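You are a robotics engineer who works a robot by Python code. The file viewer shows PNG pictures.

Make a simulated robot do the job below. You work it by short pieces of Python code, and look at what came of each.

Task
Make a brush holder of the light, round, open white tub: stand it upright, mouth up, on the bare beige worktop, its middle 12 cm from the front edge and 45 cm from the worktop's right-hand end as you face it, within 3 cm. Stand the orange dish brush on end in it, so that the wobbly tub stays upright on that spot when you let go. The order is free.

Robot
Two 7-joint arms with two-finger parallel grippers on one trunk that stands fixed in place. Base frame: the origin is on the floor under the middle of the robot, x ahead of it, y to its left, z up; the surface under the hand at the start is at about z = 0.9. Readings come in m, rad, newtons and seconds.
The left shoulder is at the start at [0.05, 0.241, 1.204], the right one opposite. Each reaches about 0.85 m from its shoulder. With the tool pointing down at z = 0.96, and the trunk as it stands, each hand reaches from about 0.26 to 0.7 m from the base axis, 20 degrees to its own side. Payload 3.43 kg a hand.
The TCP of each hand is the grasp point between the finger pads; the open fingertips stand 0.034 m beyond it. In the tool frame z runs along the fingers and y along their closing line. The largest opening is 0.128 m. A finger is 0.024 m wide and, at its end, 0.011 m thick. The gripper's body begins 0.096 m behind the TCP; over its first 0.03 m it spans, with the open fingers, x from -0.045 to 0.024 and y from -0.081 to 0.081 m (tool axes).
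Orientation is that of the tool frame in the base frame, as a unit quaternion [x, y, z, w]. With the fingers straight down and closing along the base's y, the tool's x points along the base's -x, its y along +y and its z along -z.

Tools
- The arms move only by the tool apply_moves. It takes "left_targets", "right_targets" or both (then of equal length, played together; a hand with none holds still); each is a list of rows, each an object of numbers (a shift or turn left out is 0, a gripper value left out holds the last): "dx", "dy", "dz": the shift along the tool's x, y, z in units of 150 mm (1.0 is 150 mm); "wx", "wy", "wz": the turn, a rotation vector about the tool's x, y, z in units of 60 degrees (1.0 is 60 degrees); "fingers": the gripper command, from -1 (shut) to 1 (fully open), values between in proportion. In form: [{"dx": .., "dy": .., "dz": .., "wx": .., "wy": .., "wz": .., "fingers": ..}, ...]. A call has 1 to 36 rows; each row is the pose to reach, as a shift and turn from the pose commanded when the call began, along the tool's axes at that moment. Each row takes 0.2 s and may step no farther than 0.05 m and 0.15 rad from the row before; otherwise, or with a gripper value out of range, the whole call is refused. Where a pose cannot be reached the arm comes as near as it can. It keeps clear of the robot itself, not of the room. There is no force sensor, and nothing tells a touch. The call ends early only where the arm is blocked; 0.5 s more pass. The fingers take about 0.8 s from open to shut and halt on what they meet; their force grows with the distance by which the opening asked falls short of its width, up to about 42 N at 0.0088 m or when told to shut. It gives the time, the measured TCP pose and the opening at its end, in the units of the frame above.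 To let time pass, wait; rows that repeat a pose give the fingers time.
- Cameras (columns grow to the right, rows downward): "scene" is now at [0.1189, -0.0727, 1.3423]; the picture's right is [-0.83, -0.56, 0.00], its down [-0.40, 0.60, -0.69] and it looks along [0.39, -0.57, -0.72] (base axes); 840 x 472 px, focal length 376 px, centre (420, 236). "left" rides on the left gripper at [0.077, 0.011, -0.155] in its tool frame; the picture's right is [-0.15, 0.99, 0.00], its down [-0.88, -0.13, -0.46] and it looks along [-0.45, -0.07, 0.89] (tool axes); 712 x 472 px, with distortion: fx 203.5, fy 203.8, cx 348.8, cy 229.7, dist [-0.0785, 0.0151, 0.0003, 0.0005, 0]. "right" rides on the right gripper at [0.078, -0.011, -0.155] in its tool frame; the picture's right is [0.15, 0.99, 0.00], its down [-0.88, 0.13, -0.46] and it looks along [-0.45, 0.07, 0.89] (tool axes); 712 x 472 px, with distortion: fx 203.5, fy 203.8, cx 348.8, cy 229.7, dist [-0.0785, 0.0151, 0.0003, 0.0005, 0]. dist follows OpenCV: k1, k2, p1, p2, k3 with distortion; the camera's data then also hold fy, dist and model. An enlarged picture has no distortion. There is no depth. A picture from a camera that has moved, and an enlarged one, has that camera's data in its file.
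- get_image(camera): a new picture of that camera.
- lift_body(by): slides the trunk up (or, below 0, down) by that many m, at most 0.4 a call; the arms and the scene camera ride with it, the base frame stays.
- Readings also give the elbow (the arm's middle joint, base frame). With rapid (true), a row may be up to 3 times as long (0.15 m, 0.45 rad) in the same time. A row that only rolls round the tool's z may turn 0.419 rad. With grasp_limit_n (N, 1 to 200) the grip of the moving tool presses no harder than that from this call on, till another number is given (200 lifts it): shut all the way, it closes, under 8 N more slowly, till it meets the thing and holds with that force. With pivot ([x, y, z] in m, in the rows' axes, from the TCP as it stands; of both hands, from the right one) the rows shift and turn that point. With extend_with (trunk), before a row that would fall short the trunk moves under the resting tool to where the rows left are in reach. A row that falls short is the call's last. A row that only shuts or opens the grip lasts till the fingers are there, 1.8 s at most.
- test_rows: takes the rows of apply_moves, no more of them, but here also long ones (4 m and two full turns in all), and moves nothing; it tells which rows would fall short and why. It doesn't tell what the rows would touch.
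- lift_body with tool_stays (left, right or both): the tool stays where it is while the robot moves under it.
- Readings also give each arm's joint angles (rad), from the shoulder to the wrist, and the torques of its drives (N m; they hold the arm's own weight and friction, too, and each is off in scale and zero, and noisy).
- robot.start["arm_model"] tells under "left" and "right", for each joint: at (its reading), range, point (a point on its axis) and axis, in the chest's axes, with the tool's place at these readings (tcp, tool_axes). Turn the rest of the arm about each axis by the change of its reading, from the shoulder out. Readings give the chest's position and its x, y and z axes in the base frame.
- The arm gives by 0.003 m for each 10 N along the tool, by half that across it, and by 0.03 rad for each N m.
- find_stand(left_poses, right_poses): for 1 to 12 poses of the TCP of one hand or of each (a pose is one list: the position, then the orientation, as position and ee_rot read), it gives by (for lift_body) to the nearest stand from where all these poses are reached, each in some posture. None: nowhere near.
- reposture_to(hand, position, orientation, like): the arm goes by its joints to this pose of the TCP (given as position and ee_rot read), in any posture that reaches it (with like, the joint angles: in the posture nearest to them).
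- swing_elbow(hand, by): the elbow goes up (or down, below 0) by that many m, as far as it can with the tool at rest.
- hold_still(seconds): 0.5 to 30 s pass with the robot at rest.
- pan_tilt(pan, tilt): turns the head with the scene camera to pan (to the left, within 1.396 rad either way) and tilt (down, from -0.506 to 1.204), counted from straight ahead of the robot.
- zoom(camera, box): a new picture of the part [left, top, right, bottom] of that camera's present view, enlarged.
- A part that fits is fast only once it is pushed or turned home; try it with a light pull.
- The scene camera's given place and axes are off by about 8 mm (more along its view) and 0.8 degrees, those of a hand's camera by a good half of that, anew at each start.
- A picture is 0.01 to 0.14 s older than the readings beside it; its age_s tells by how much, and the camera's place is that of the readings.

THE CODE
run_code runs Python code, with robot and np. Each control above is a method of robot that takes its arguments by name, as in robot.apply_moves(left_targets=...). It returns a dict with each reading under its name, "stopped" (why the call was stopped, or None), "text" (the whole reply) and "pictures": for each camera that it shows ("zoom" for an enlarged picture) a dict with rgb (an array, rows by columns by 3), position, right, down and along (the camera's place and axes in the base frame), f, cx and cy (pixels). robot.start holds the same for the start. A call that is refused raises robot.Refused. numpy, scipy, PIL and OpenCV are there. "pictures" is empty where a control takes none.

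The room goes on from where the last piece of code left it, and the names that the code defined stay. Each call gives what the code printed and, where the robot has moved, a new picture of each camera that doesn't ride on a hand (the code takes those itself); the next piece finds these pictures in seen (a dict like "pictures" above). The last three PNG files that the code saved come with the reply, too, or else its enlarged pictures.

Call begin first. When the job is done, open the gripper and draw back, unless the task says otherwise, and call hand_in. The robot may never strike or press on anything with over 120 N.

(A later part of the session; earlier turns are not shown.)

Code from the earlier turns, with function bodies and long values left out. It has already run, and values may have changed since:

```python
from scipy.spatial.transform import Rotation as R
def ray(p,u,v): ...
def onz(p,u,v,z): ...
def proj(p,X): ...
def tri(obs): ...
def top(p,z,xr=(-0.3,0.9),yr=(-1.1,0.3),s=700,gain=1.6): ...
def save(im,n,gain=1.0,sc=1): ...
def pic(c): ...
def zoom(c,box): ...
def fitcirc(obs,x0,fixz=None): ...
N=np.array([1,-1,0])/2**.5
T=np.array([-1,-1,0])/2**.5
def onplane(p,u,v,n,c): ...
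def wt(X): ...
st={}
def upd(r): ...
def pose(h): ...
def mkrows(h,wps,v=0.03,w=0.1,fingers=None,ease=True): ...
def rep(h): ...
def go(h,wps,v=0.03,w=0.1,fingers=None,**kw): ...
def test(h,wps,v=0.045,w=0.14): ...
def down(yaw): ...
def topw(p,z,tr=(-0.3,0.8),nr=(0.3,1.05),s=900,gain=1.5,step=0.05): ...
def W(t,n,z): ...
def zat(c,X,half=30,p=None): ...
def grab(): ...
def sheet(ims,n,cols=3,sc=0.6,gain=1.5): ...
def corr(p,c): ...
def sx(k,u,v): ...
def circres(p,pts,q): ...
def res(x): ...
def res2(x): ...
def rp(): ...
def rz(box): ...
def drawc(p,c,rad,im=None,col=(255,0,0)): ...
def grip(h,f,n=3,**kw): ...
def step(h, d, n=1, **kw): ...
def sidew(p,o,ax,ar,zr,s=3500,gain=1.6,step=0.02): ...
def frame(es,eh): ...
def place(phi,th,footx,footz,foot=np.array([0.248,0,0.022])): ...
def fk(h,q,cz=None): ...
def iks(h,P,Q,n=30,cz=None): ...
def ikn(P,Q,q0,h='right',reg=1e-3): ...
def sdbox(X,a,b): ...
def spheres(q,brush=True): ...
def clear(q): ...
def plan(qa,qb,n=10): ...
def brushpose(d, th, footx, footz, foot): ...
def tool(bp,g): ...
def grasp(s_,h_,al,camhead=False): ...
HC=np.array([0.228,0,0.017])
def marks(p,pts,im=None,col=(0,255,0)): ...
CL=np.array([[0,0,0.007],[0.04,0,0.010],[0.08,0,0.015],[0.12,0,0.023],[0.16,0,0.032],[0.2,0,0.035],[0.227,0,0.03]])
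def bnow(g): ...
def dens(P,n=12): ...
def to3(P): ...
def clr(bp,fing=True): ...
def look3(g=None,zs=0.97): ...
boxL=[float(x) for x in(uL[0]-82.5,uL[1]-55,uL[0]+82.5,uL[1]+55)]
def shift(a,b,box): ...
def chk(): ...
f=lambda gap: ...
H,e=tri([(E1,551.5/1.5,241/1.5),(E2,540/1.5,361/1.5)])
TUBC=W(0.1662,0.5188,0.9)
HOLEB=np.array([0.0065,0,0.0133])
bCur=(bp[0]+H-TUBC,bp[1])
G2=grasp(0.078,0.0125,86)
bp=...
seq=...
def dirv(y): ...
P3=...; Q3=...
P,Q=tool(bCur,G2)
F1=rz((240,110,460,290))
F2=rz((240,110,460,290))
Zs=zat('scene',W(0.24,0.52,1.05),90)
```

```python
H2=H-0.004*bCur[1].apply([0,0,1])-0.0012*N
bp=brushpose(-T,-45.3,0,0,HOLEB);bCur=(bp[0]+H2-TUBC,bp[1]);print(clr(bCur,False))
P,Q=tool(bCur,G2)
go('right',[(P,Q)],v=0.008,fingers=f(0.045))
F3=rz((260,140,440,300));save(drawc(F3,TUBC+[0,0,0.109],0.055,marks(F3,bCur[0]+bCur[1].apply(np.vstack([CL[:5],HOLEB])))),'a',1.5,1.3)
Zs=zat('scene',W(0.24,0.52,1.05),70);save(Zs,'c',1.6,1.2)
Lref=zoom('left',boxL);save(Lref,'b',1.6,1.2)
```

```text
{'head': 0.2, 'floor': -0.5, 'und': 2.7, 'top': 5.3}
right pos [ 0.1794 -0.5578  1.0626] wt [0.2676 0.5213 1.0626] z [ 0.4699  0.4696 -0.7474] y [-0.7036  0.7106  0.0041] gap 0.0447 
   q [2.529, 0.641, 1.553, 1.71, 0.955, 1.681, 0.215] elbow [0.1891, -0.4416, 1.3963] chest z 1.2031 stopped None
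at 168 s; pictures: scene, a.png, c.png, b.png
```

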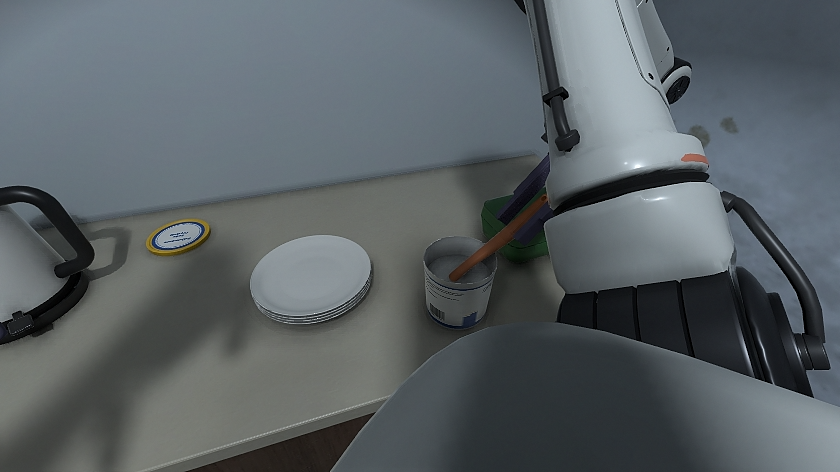

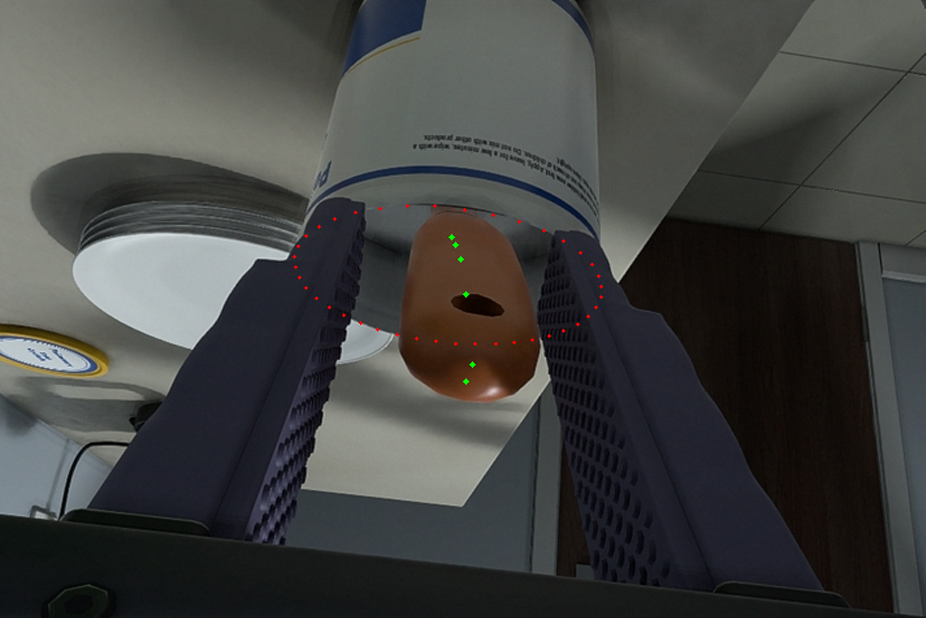

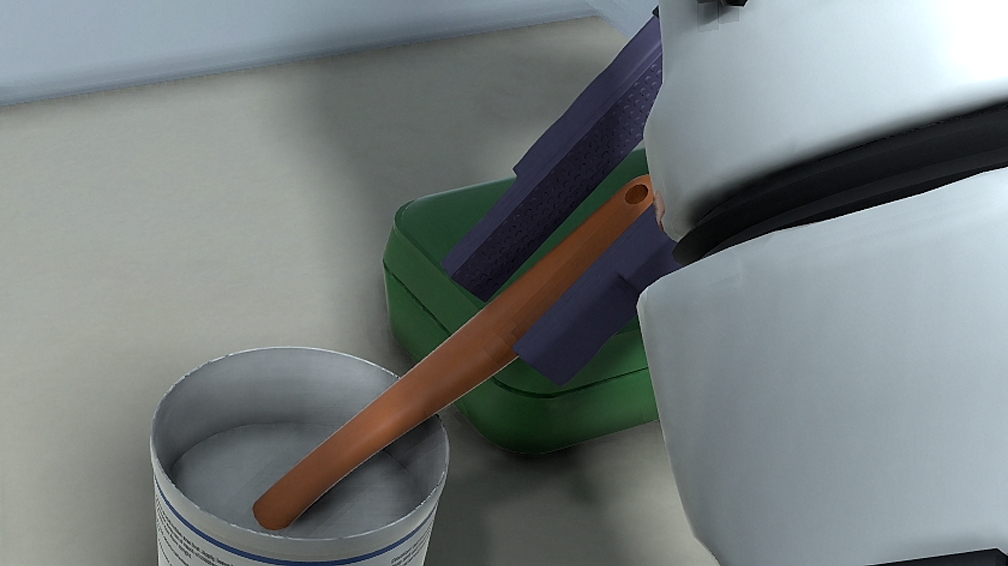

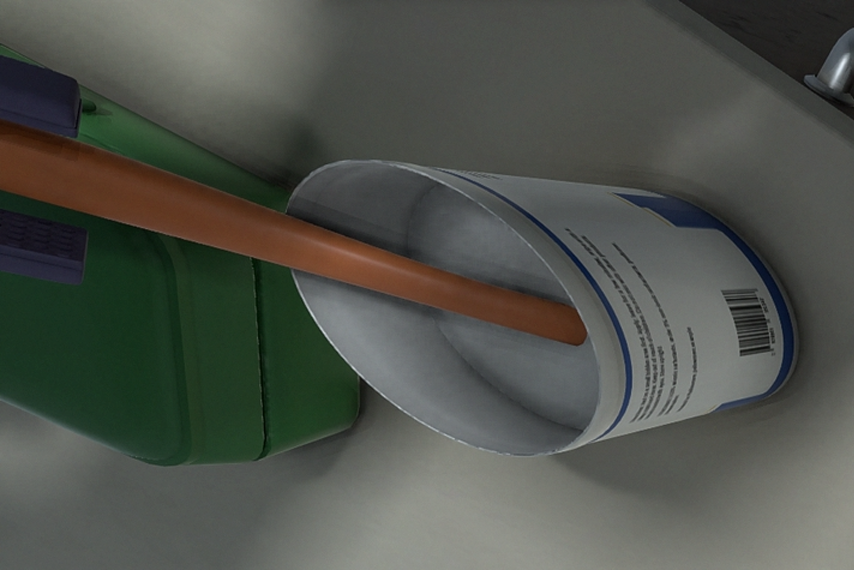

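```python
step('right',-0.0015*N);rep('right')
grip('right',-1,8,grasp_limit_n=30)
upd(robot.hold_still(seconds=0.7));print(st['right_finger_gap'])
pG=pose('right');G2m=(bCur[1].inv().apply(pG[0]-bCur[0]),bCur[1].inv()*pG[1]);print(G2m[0],G2[0],(G2[1].inv()*G2m[1]).as_rotvec())
G2m=(G2m[0]*[1,0,1],G2m[1])
L=zoom('left',boxL);print('tub',shift(Lref,L,(590,230,670,310)),'rim',shift(Lref,L,(250,125,330,165)))
F4=rz((260,140,440,300));b=bnow(G2m);save(drawc(F4,TUBC+[0,0,0.109],0.055,marks(F4,b[0]+b[1].apply(np.vstack([CL[:5],HOLEB])))),'a',1.5,1.3)
save(L,'b',1.6,1.2)
for th,x,z in[(-45.3,0.0275,0.0355),(-44,0.021,0.043),(-40,0.013,0.05),(-30,0.005,0.05)]: print(th,x,z,clr(brushpose(-T,th,x,z,HC),False))
print(wt(bCur[0]+bCur[1].apply(HC)-TUBC))
```

```text
right pos [ 0.1793 -0.5575  1.0632] wt [0.2674 0.521  1.0632] z [ 0.4699  0.4696 -0.7474] y [-0.7036  0.7106  0.0041] gap 0.0447 
   q [2.529, 0.639, 1.552, 1.716, 0.953, 1.681, 0.211] elbow [0.1859, -0.4405, 1.3987] chest z 1.2031 stopped None
right pos [ 0.1792 -0.5574  1.0632] wt [0.2674 0.5209 1.0632] z [ 0.4699  0.4696 -0.7474] y [-0.7036  0.7106  0.0041] gap 0.0243 
   q [2.529, 0.639, 1.552, 1.716, 0.953, 1.681, 0.211] elbow [0.1859, -0.4405, 1.3987] chest z 1.2031 stopped None
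0.0243
[ 0.0445 -0.0012  0.0167] [0.0441 0.     0.0149] [ 0.0002 -0.0058  0.0064]
tub (0, 0, 0.99) rim (1, 0, 0.96)
-45.3 0.0275 0.0355 {'head': 0.0, 'floor': 0.7, 'und': 3.0, 'top': 7.3}
-44 0.021 0.043 {'head': 6.6, 'floor': 8.1, 'und': 8.0, 'top': 13.9}
-40 0.013 0.05 {'head': 15.2, 'floor': 14.7, 'und': 15.9, 'top': 21.4}
-30 0.005 0.05 {'head': 24.1, 'floor': 14.4, 'und': 25.7, 'top': 27.1}
[-0.0294  0.0009  0.0343]
at 173 s; pictures: scene, a.png, b.png
```

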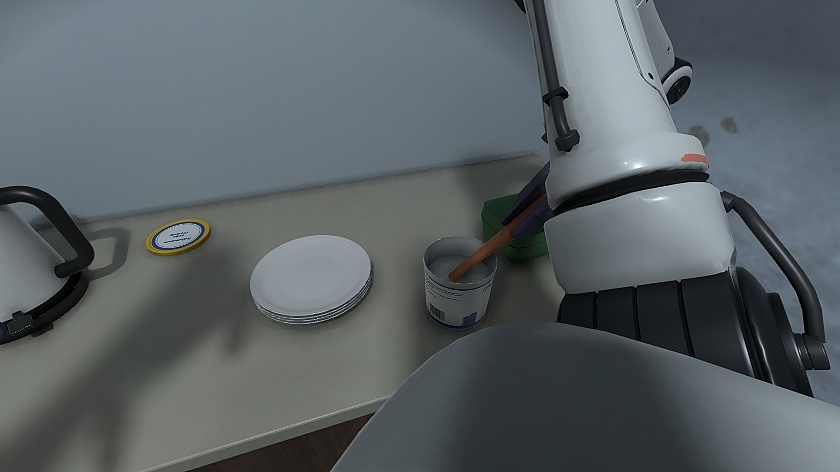

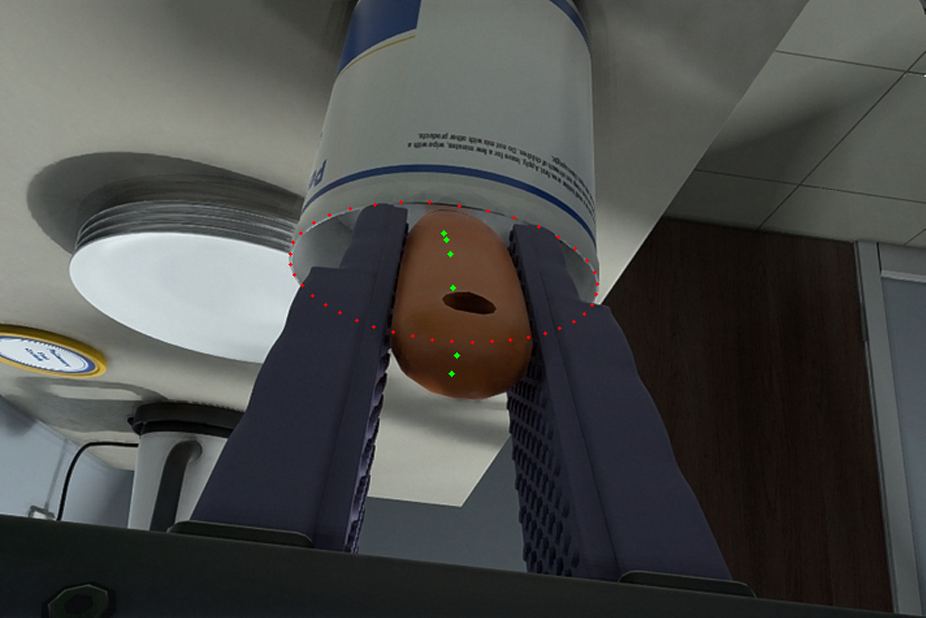

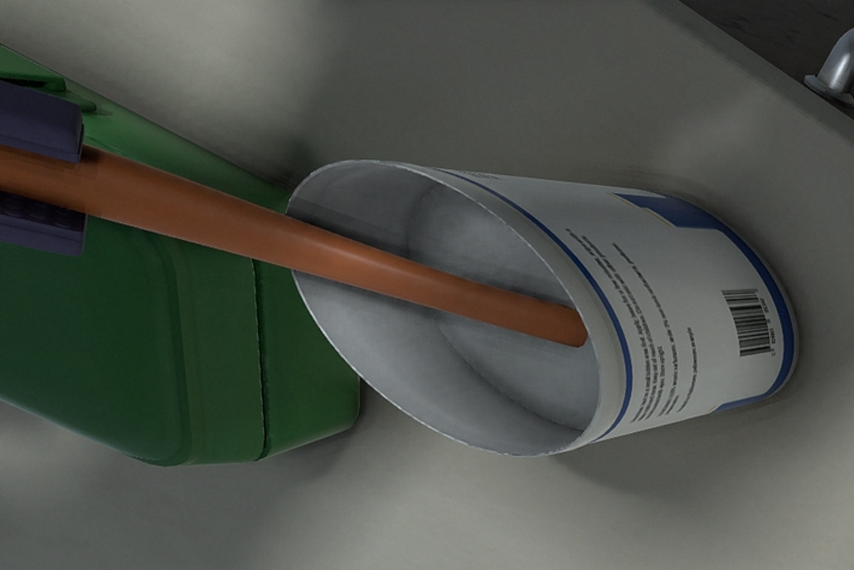

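```python
def chk2():
    L=zoom('left',boxL);print('tub',shift(Lref,L,(590,230,670,310)),clr(bnow(G2m),False),st['right_finger_gap']);return L
go('right',[tool(brushpose(-T,-44.5,0.022,0.046,HC),G2m),tool(brushpose(-T,-40,0.012,0.058,HC),G2m)],v=0.005,w=0.03)
chk2()
go('right',[tool(brushpose(-T,th,x,z,HC),G2m) for th,x,z in[(-32,0.005,0.065),(-24,0,0.07),(-16,0,0.07),(-8,0,0.07),(0,0,0.07)]],v=0.01,w=0.05)
L=chk2();save(L,'b',1.6,1.2)
F5=rz((260,120,440,300));b=bnow(G2m);save(drawc(F5,TUBC+[0,0,0.109],0.055,marks(F5,b[0]+b[1].apply(np.vstack([CL,HOLEB])))),'a',1.5,1.3)
```

```text
right pos [ 0.1724 -0.5589  1.0984] wt [0.2733 0.5171 1.0984] z [ 0.418   0.4183 -0.8064] y [-0.7037  0.7105  0.0037] gap 0.0242 
   q [2.534, 0.527, 1.478, 1.737, 0.918, 1.696, 0.241] elbow [0.1952, -0.4142, 1.4169] chest z 1.2036 stopped None
tub (0, 0, 1.0) {'head': 17.9, 'floor': 22.5, 'und': 21.0, 'top': 24.0} 0.0242
right pos [ 0.248  -0.4845  1.1546] wt [0.1672 0.518  1.1546] z [-0.0435 -0.0416 -0.9982] y [-0.7016  0.7125  0.0009] gap 0.0242 
   q [2.138, -0.271, 1.424, 1.998, 0.916, 1.546, 0.586] elbow [0.3068, -0.1773, 1.372] chest z 1.2034 stopped None
tub (0, 0, 0.98) {'head': 30.1, 'floor': 38.3, 'und': 42.6, 'top': 28.3} 0.0242
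at 178 s; pictures: scene, b.png, a.png
```

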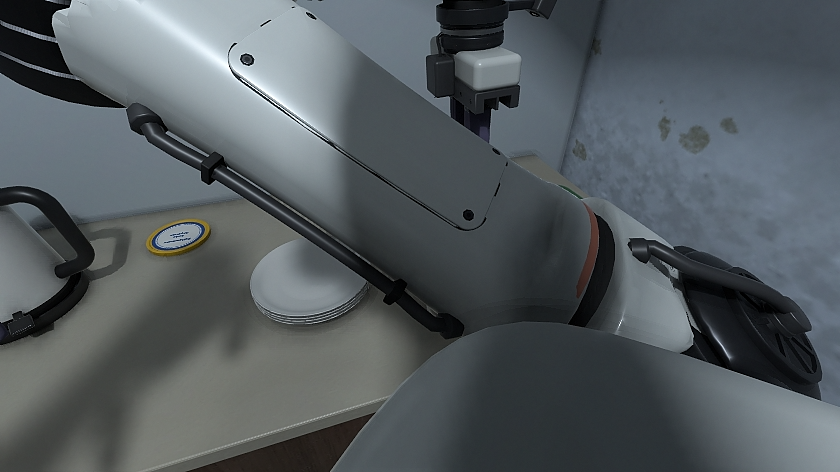

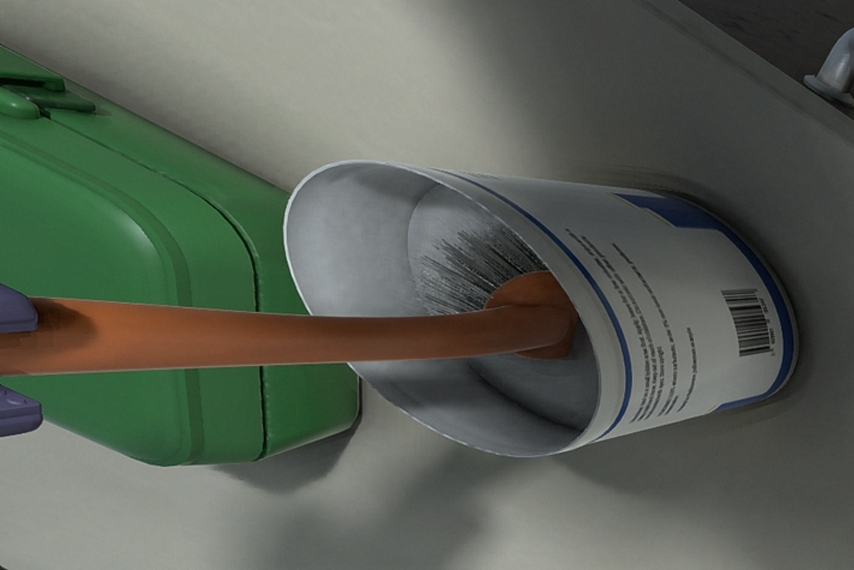

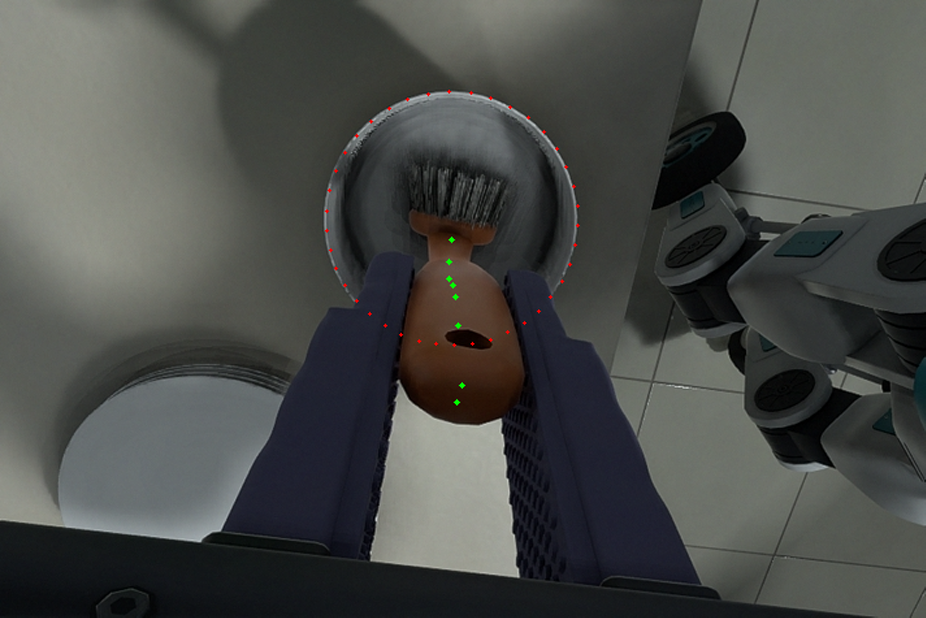

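```python
D=dirv(160)
s3=[tool(brushpose(dirv(y),0,0,0.07,HC),G2m) for y in range(20,161,20)]
s4=[tool(brushpose(D,th,x,z,HC),G2m) for th,x,z in[(8,-0.002,0.068),(16,-0.004,0.062),(22,-0.005,0.052)]]
test('right',s3+s4+[tool(brushpose(D,27,-0.007,0.027,HC),G2m)])
go('right',s3[:4],w=0.09);chk2()
go('right',s3[4:],w=0.09);chk2()
go('right',s4,v=0.01,w=0.04);L=chk2();save(L,'b',1.6,1.2)
F5=rz((260,120,440,300));b=bnow(G2m);save(drawc(F5,TUBC+[0,0,0.109],0.055,marks(F5,b[0]+b[1].apply(np.vstack([CL,HOLEB])))),'a',1.5,1.3)
```

```text
every row is in reach
right pos [ 0.2485 -0.4847  1.1528] wt [0.167  0.5185 1.1528] z [ 0.0393 -0.0543 -0.9978] y [-0.8209 -0.571  -0.0012] gap 0.0242 
   q [2.276, -0.278, 1.511, 2.044, 0.901, 1.438, -0.796] elbow [0.2803, -0.1746, 1.3999] chest z 1.2034 stopped None
tub (0, 0, 0.98) {'head': 30.0, 'floor': 36.6, 'und': 42.3, 'top': 28.0} 0.0242
right pos [ 0.2505 -0.4842  1.1538] wt [0.1653 0.5195 1.1538] z [ 0.0585  0.0227 -0.998 ] y [ 0.409  -0.9125  0.0032] gap 0.0242 
   q [2.583, -0.201, 1.773, 2.004, 0.675, 1.295, -1.979] elbow [0.2164, -0.201, 1.46] chest z 1.2031 stopped None
tub (0, 0, 0.98) {'head': 30.6, 'floor': 37.6, 'und': 43.1, 'top': 28.8} 0.0242
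right pos [ 0.1918 -0.5095  1.1216] wt [0.2246 0.4959 1.1216] z [ 0.3894  0.1886 -0.9015] y [ 0.4255 -0.905  -0.0055] gap 0.0242 
   q [2.704, 0.136, 1.536, 2.079, 0.848, 1.349, -2.471] elbow [0.1782, -0.3016, 1.4784] chest z 1.2034 stopped None
tub (0, 0, 0.99) {'head': 16.5, 'floor': 25.5, 'und': 26.8, 'top': 13.1} 0.0242
at 188 s; pictures: scene, b.png, a.png
```

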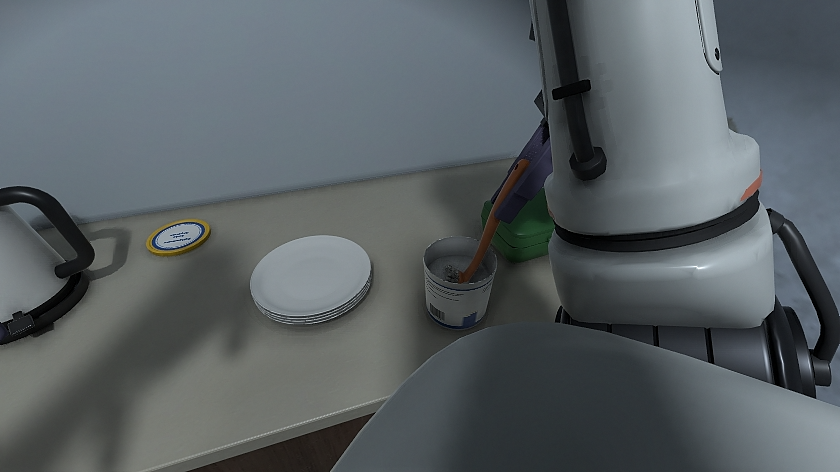

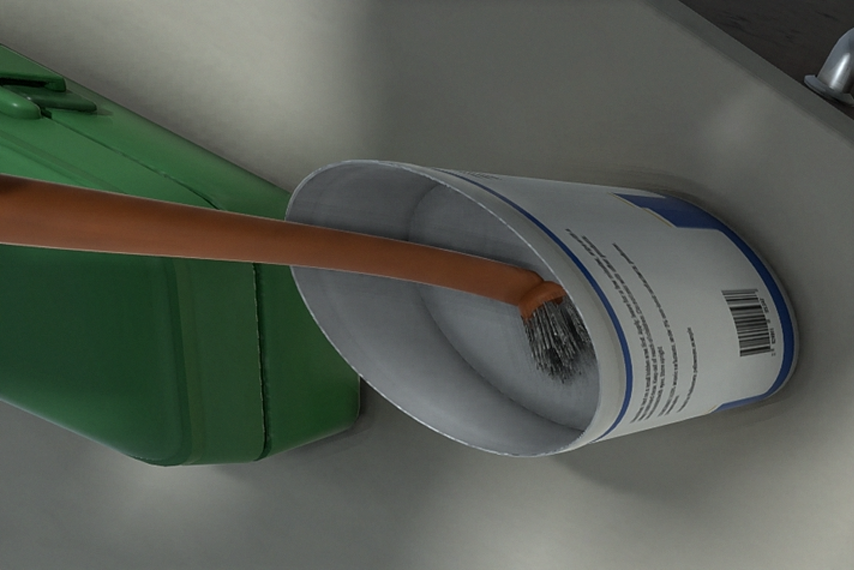

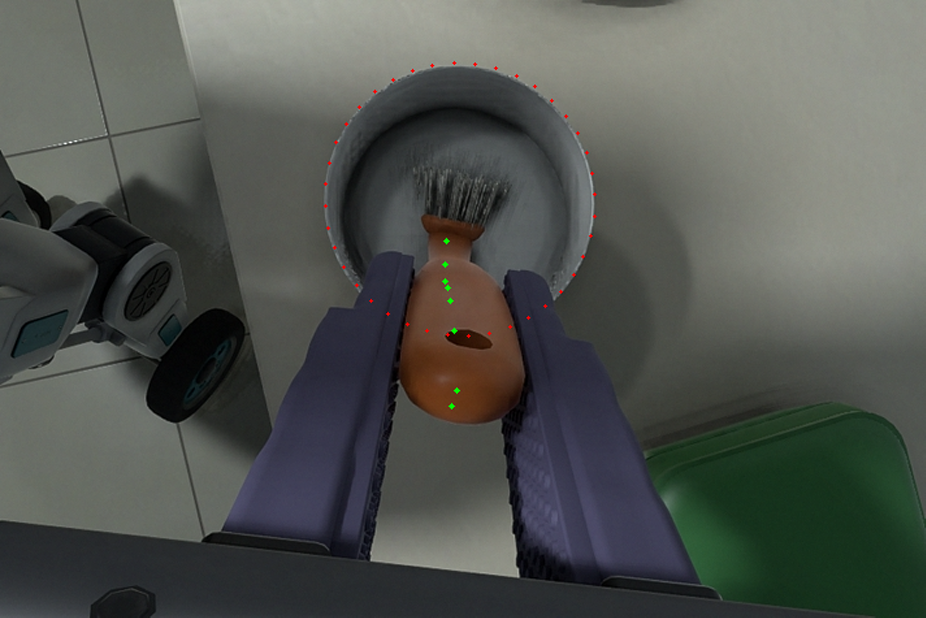

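```python
go('right',[tool(brushpose(D,26,-0.008,0.04,HC),G2m),tool(brushpose(D,27.5,-0.010,0.031,HC),G2m)],v=0.005,w=0.03)
Rref=zoom('right',[310,150,400,280])
def chk3():
    L=zoom('left',boxL);Rr=zoom('right',[310,150,400,280]);b=bnow(G2m)
    print('tub',shift(Lref,L,(590,230,670,310)),'rim',shift(Lref,L,(280,125,360,150)),'brush',shift(Rref,Rr,(300,330,400,420)),clr(b,False),'tilt',np.degrees(np.arccos(-b[1].apply([1,0,0])[2])).round(1),st['right_joint torques'],st['right_finger_gap']);return L,Rr
L,Rr=chk3();save(Rr,'a',1.6,1.2);save(L,'b',1.6,1.2)
Zs=zat('scene',W(0.2,0.51,1.03),60);save(Zs,'c',1.6,1.2)
```

```text
right pos [ 0.1816 -0.5166  1.094 ] wt [0.2369 0.4937 1.094 ] z [ 0.4693  0.2174 -0.8559] y [ 0.4131 -0.9107 -0.0048] gap 0.0242 
   q [2.7, 0.276, 1.501, 2.091, 0.929, 1.36, -2.615] elbow [0.1727, -0.3462, 1.47] chest z 1.2032 stopped None
tub (0, 0, 0.99) rim (0, 0, 0.87) brush (0, 0, 1.0) {'head': 9.8, 'floor': 5.5, 'und': 19.3, 'top': 4.3} tilt 27.5 [4.15, -12.21, -2.59, -1.57, 0.67, 0.88, 0.0] 0.0242
at 190 s; pictures: scene, a.png, b.png, c.png
```

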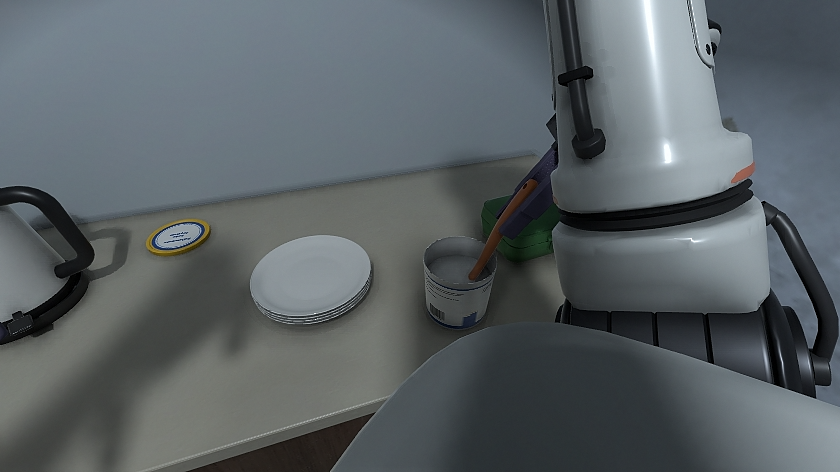

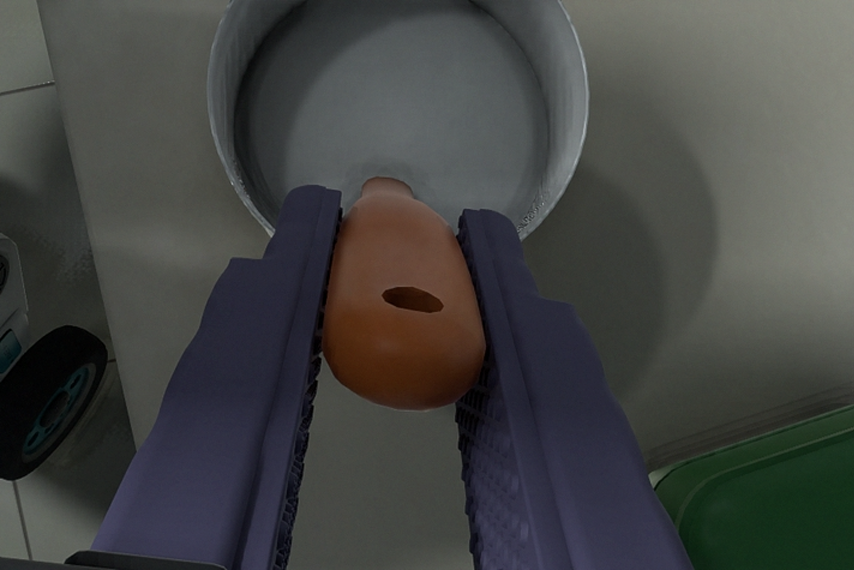

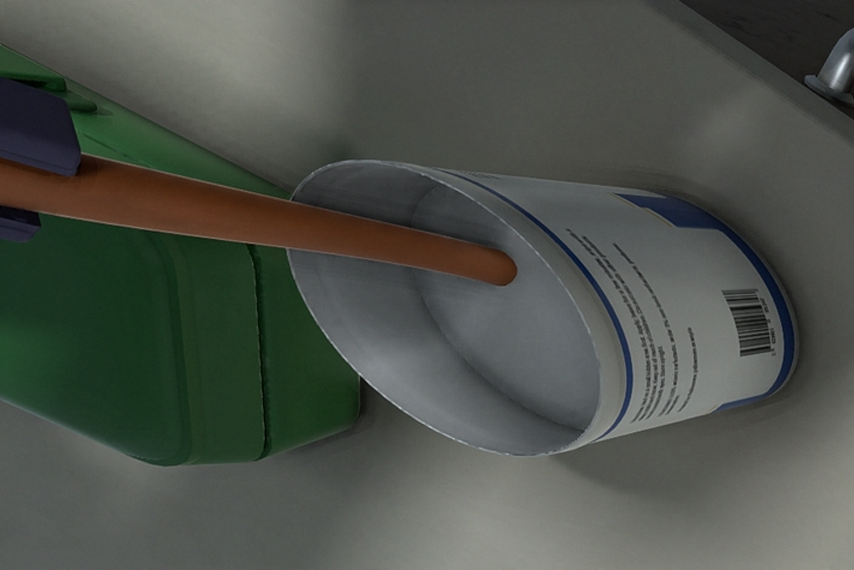

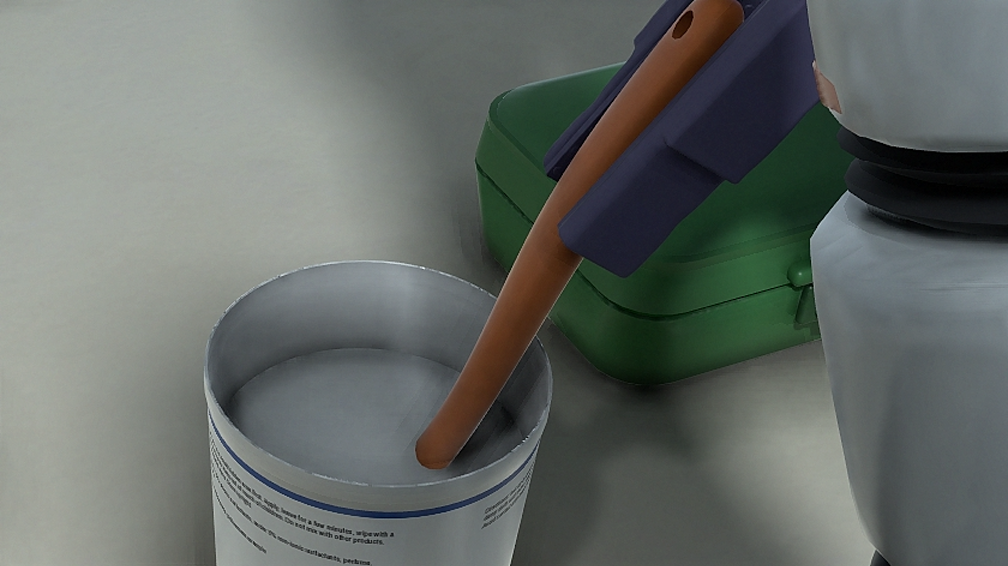

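```python
t0=np.array(st['right_joint torques'])
for i in range(5):
    step('right',[0,0,-0.002]);L,Rr=chk3();tq=np.array(st['right_joint torques'])
    s1=shift(Lref,L,(590,230,670,310));s2=shift(Rref,Rr,(300,330,400,420))
    if tq[1]-t0[1]>1.0 or max(abs(s1[0]),abs(s1[1]))>=2 or max(abs(s2[0]),abs(s2[1]))>=2 or clr(bnow(G2m),False)['floor']<-1.5: break
rep('right');sheet([Lref,L,Rref,Rr],'a',2,0.8,1.6)
```

```text
tub (0, 0, 0.99) rim (0, 0, 0.88) brush (0, 0, 1.0) {'head': 9.8, 'floor': 4.7, 'und': 19.4, 'top': 4.5} tilt 27.3 [3.18, -10.62, -2.62, -1.73, 0.66, 0.91, -0.05] 0.0242
right pos [ 0.1825 -0.5172  1.0935] wt [0.2367 0.4948 1.0935] z [ 0.466   0.2168 -0.8578] y [ 0.4133 -0.9106 -0.0056] gap 0.0242 
   q [2.7, 0.278, 1.504, 2.093, 0.932, 1.354, -2.618] elbow [0.1727, -0.3462, 1.47] chest z 1.2032 stopped None
at 190 s; pictures: scene, a.png
```

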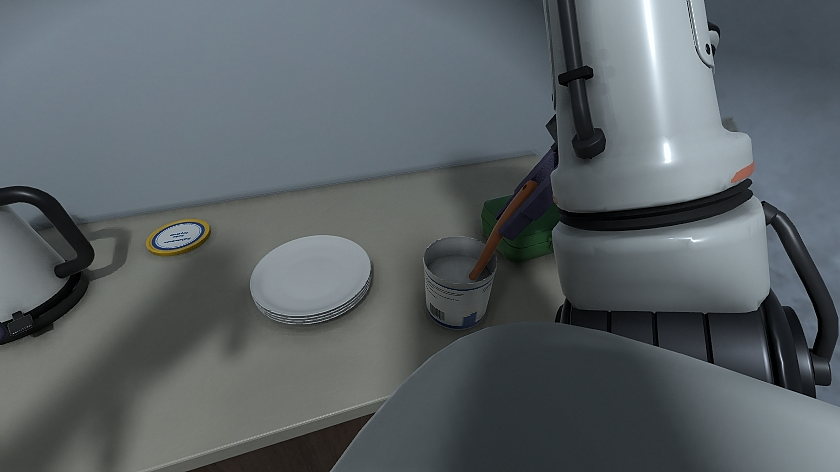

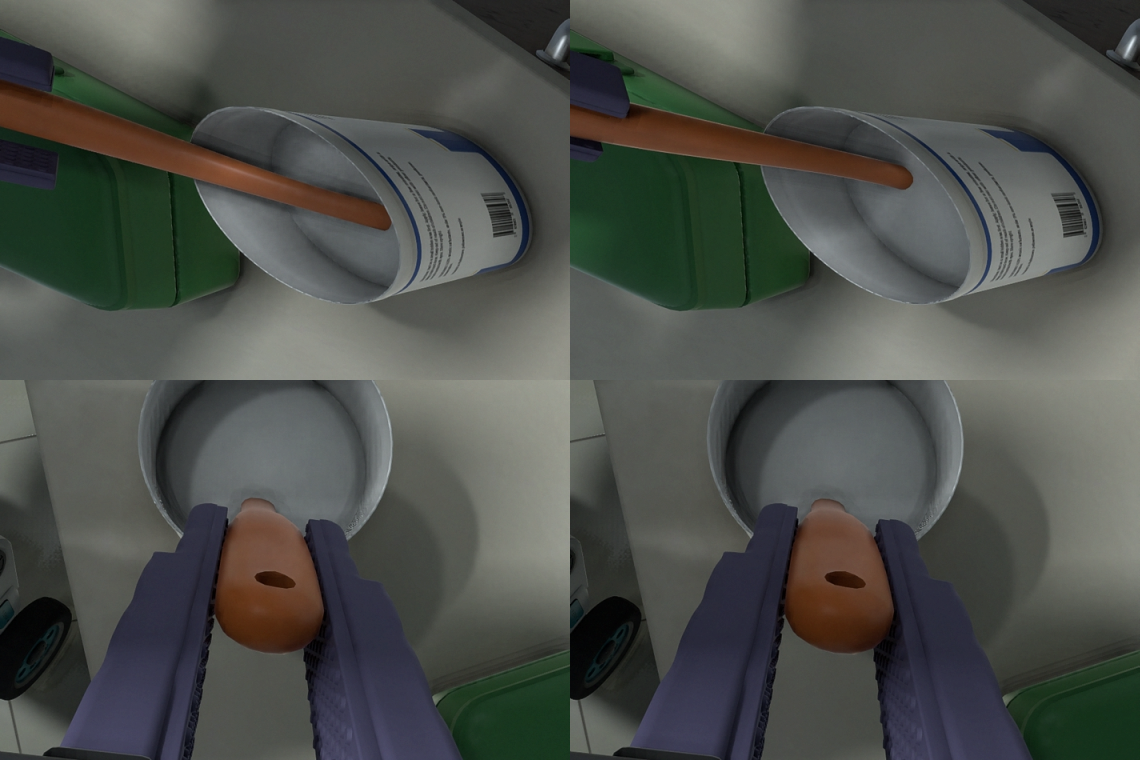

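```python
step('right',[0,0,-0.0015]);L,Rr=chk3();print(st['right_position'])
```

```text
tub (0, 0, 0.99) rim (0, 0, 0.86) brush (0, 0, 1.0) {'head': 10.0, 'floor': 2.5, 'und': 18.6, 'top': 3.5} tilt 27.3 [3.94, -11.9, -2.44, -1.81, 0.71, 0.89, -0.06] 0.0242
[0.1823, -0.5175, 1.0913]
at 191 s; pictures: scene, 353_zoom.png, 354_zoom.png
```

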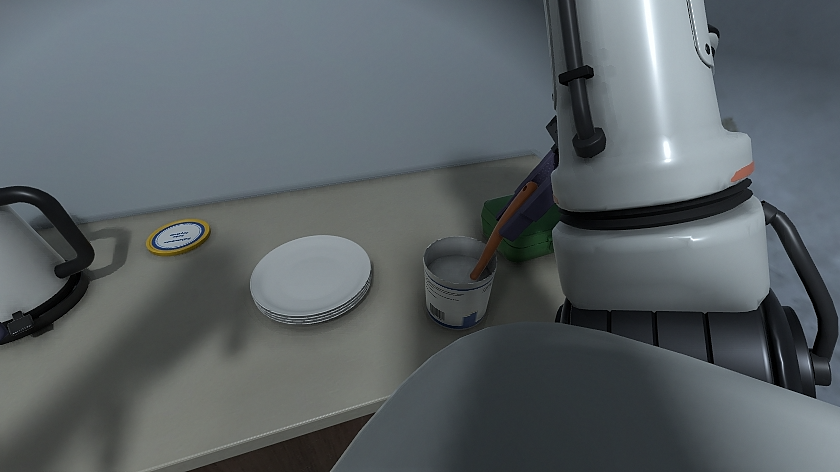

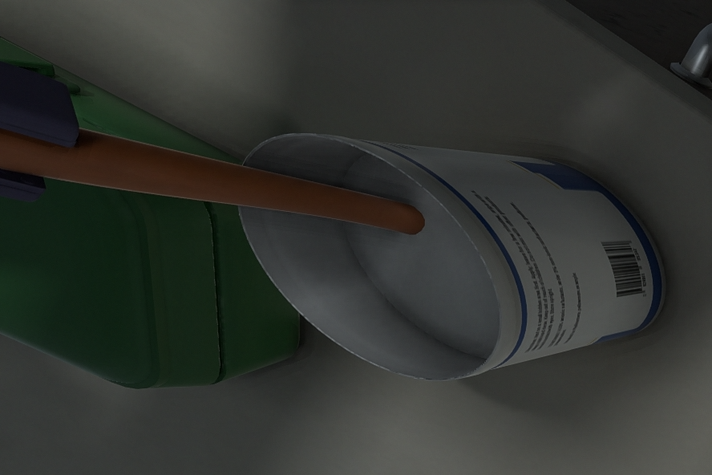

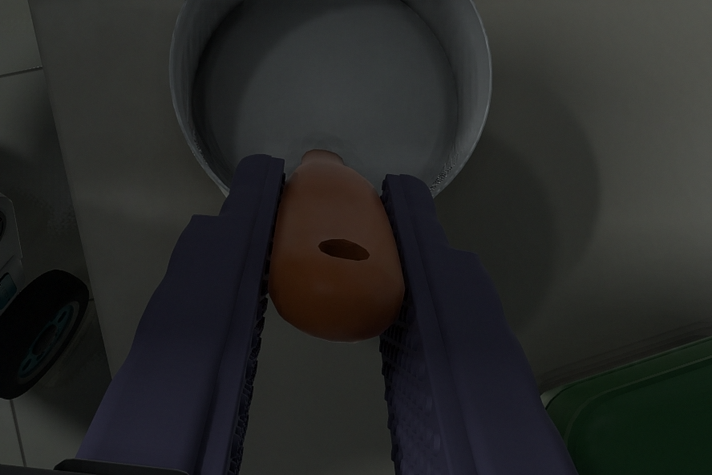

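```python
for i in range(4):
    step('right',[0,0,-0.0015]);L,Rr=chk3();tq=np.array(st['right_joint torques']);print(st['right_position'])
    s1=shift(Lref,L,(590,230,670,310));s2=shift(Rref,Rr,(300,330,400,420))
    if tq[1]-t0[1]>2.0 or max(abs(s1[0]),abs(s1[1]))>=2 or max(abs(s2[0]),abs(s2[1]))>=2 or clr(bnow(G2m),False)['floor']<-1.5: break
sheet([Lref,L,Rref,Rr],'a',2,0.8,1.6)
```

```text
tub (0, 0, 0.99) rim (0, 0, 0.87) brush (0, 0, 1.0) {'head': 10.2, 'floor': 1.5, 'und': 18.1, 'top': 2.9} tilt 27.3 [3.56, -10.9, -2.77, -1.58, 0.66, 0.88, -0.06] 0.0242
[0.1821, -0.5178, 1.0903]
tub (0, 0, 1.0) rim (0, 0, 0.88) brush (0, 0, 1.0) {'head': 10.6, 'floor': -0.9, 'und': 16.9, 'top': 2.0} tilt 27.3 [3.48, -11.27, -2.81, -1.83, 0.66, 0.96, -0.01] 0.0242
[0.1818, -0.5187, 1.0879]
tub (0, 0, 1.0) rim (0, 0, 0.88) brush (0, 0, 0.99) {'head': 10.3, 'floor': -1.8, 'und': 16.9, 'top': 1.6} tilt 27.3 [3.59, -10.47, -2.53, -1.82, 0.62, 0.95, -0.03] 0.0242
[0.1821, -0.5187, 1.087]
at 193 s; pictures: scene, a.png
```

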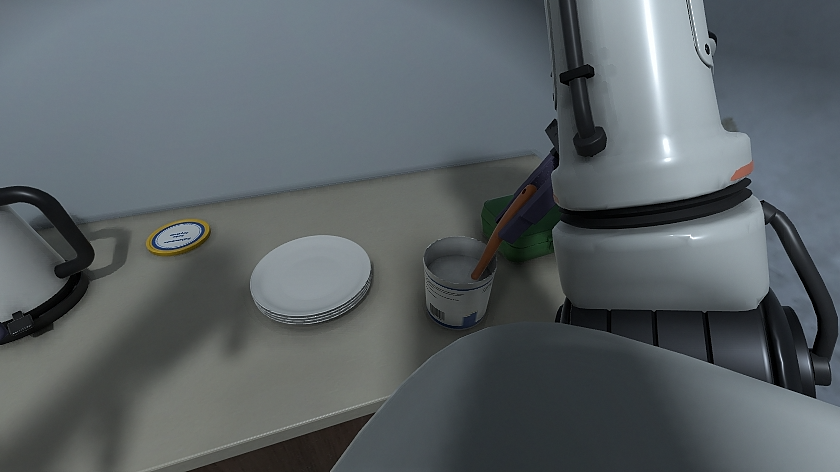

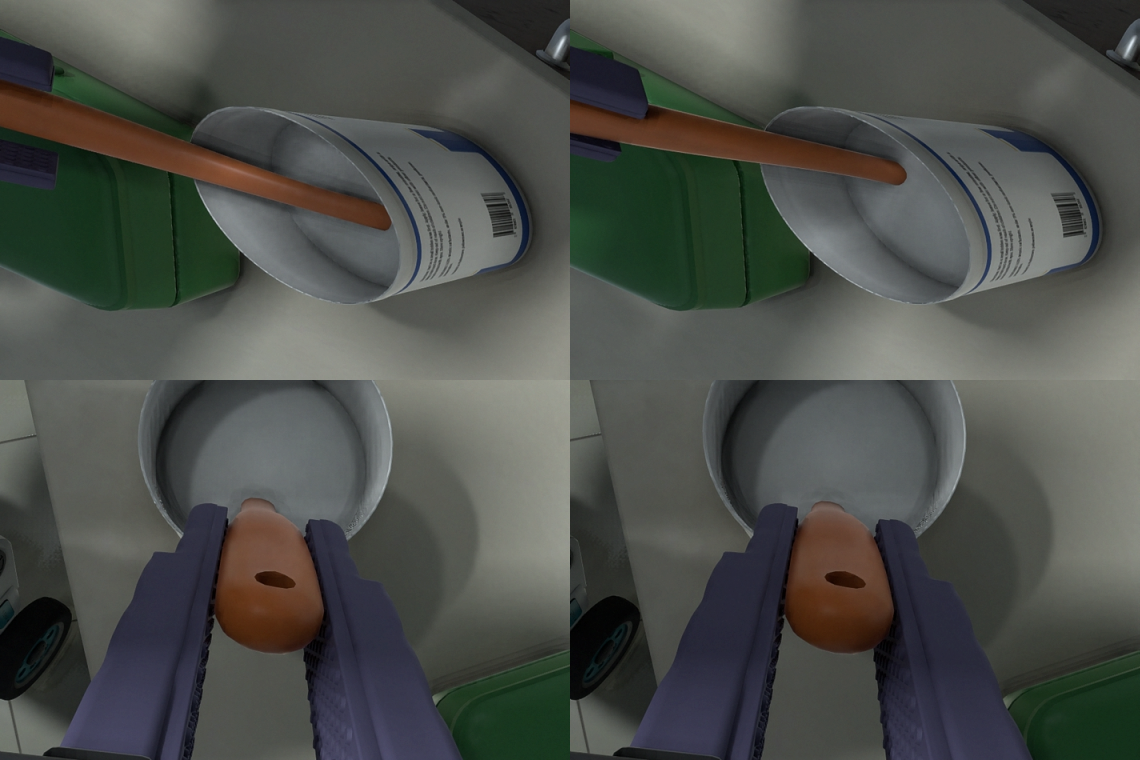

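```python
for i in range(3):
    step('right',[0,0,-0.0015]);L,Rr=chk3();tq=np.array(st['right_joint torques']);print(st['right_position'])
    s1=shift(Lref,L,(590,230,670,310));s2=shift(Rref,Rr,(300,330,400,420))
    if tq[1]-t0[1]>2.3 or max(abs(s1[0]),abs(s1[1]))>=1 or max(abs(s2[0]),abs(s2[1]))>=1: break
sheet([Lref,L,Rref,Rr],'a',2,0.8,1.6)
```

```text
tub (0, 0, 0.99) rim (0, 0, 0.86) brush (0, 0, 0.99) {'head': 10.2, 'floor': -3.8, 'und': 16.1, 'top': 0.9} tilt 27.5 [4.08, -10.63, -2.92, -1.28, 0.6, 0.93, -0.04] 0.0242
[0.1811, -0.5184, 1.0847]
tub (0, 0, 0.99) rim (0, 0, 0.84) brush (0, 0, 0.99) {'head': 9.9, 'floor': -3.8, 'und': 16.1, 'top': 1.0} tilt 27.6 [3.83, -9.85, -2.32, -1.31, 0.51, 0.55, -0.04] 0.0242
[0.181, -0.5184, 1.0844]
at 193 s; pictures: scene, a.png
```

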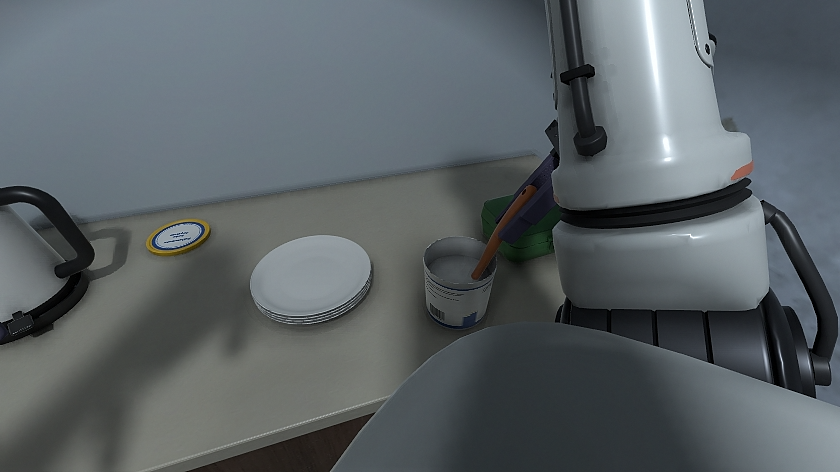

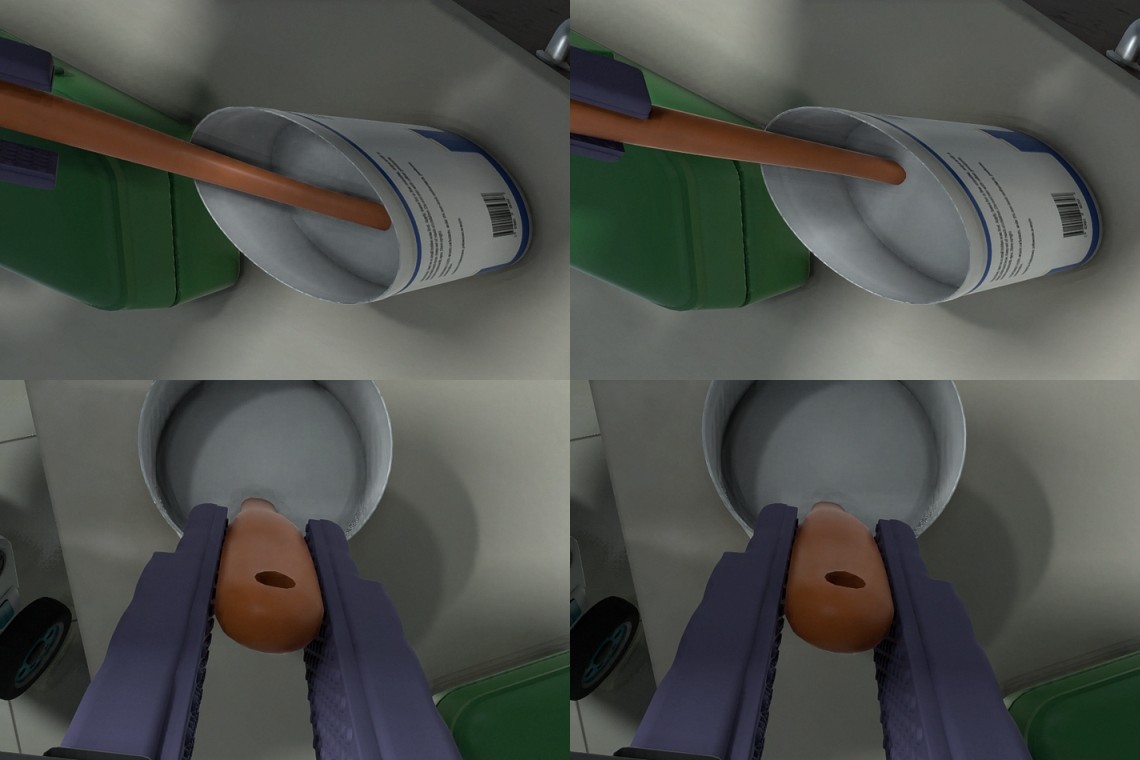

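```python
step('right',[0,0,0.001]);L,Rr=chk3();bRel=bnow(G2m)
upd(robot.apply_moves(right_targets=[{'fingers':f(g)} for g in(0.022,0.024,0.026,0.028,0.030,0.032)]))
L2,Rr2=chk3()
upd(robot.hold_still(seconds=3));L3,Rr3=chk3()
sheet([L,L3,Rr,Rr3],'a',2,0.8,1.6)
Zs=zat('scene',W(0.2,0.51,1.03),60);save(Zs,'c',1.6,1.2)
```

```text
tub (0, 0, 0.99) rim (-1, 0, 0.85) brush (0, 0, 0.99) {'head': 7.7, 'floor': -4.0, 'und': 18.1, 'top': 2.8} tilt 27.6 [3.38, -10.55, -2.51, -1.63, 0.42, 0.86, 0.06] 0.0242
tub (-4, -4, 0.99) rim (-7, -5, 0.82) brush (61, -276, 0.83) {'head': 7.9, 'floor': -4.1, 'und': 17.9, 'top': 2.6} tilt 27.6 [3.79, -11.19, -2.69, -1.76, 0.56, 0.87, -0.01] 0.0301
tub (-4, -4, 0.99) rim (-7, -5, 0.82) brush (60, -281, 0.83) {'head': 7.9, 'floor': -4.1, 'und': 17.9, 'top': 2.6} tilt 27.6 [3.52, -11.25, -2.78, -1.79, 0.55, 0.84, -0.01] 0.0322
at 199 s; pictures: scene, a.png, c.png
```

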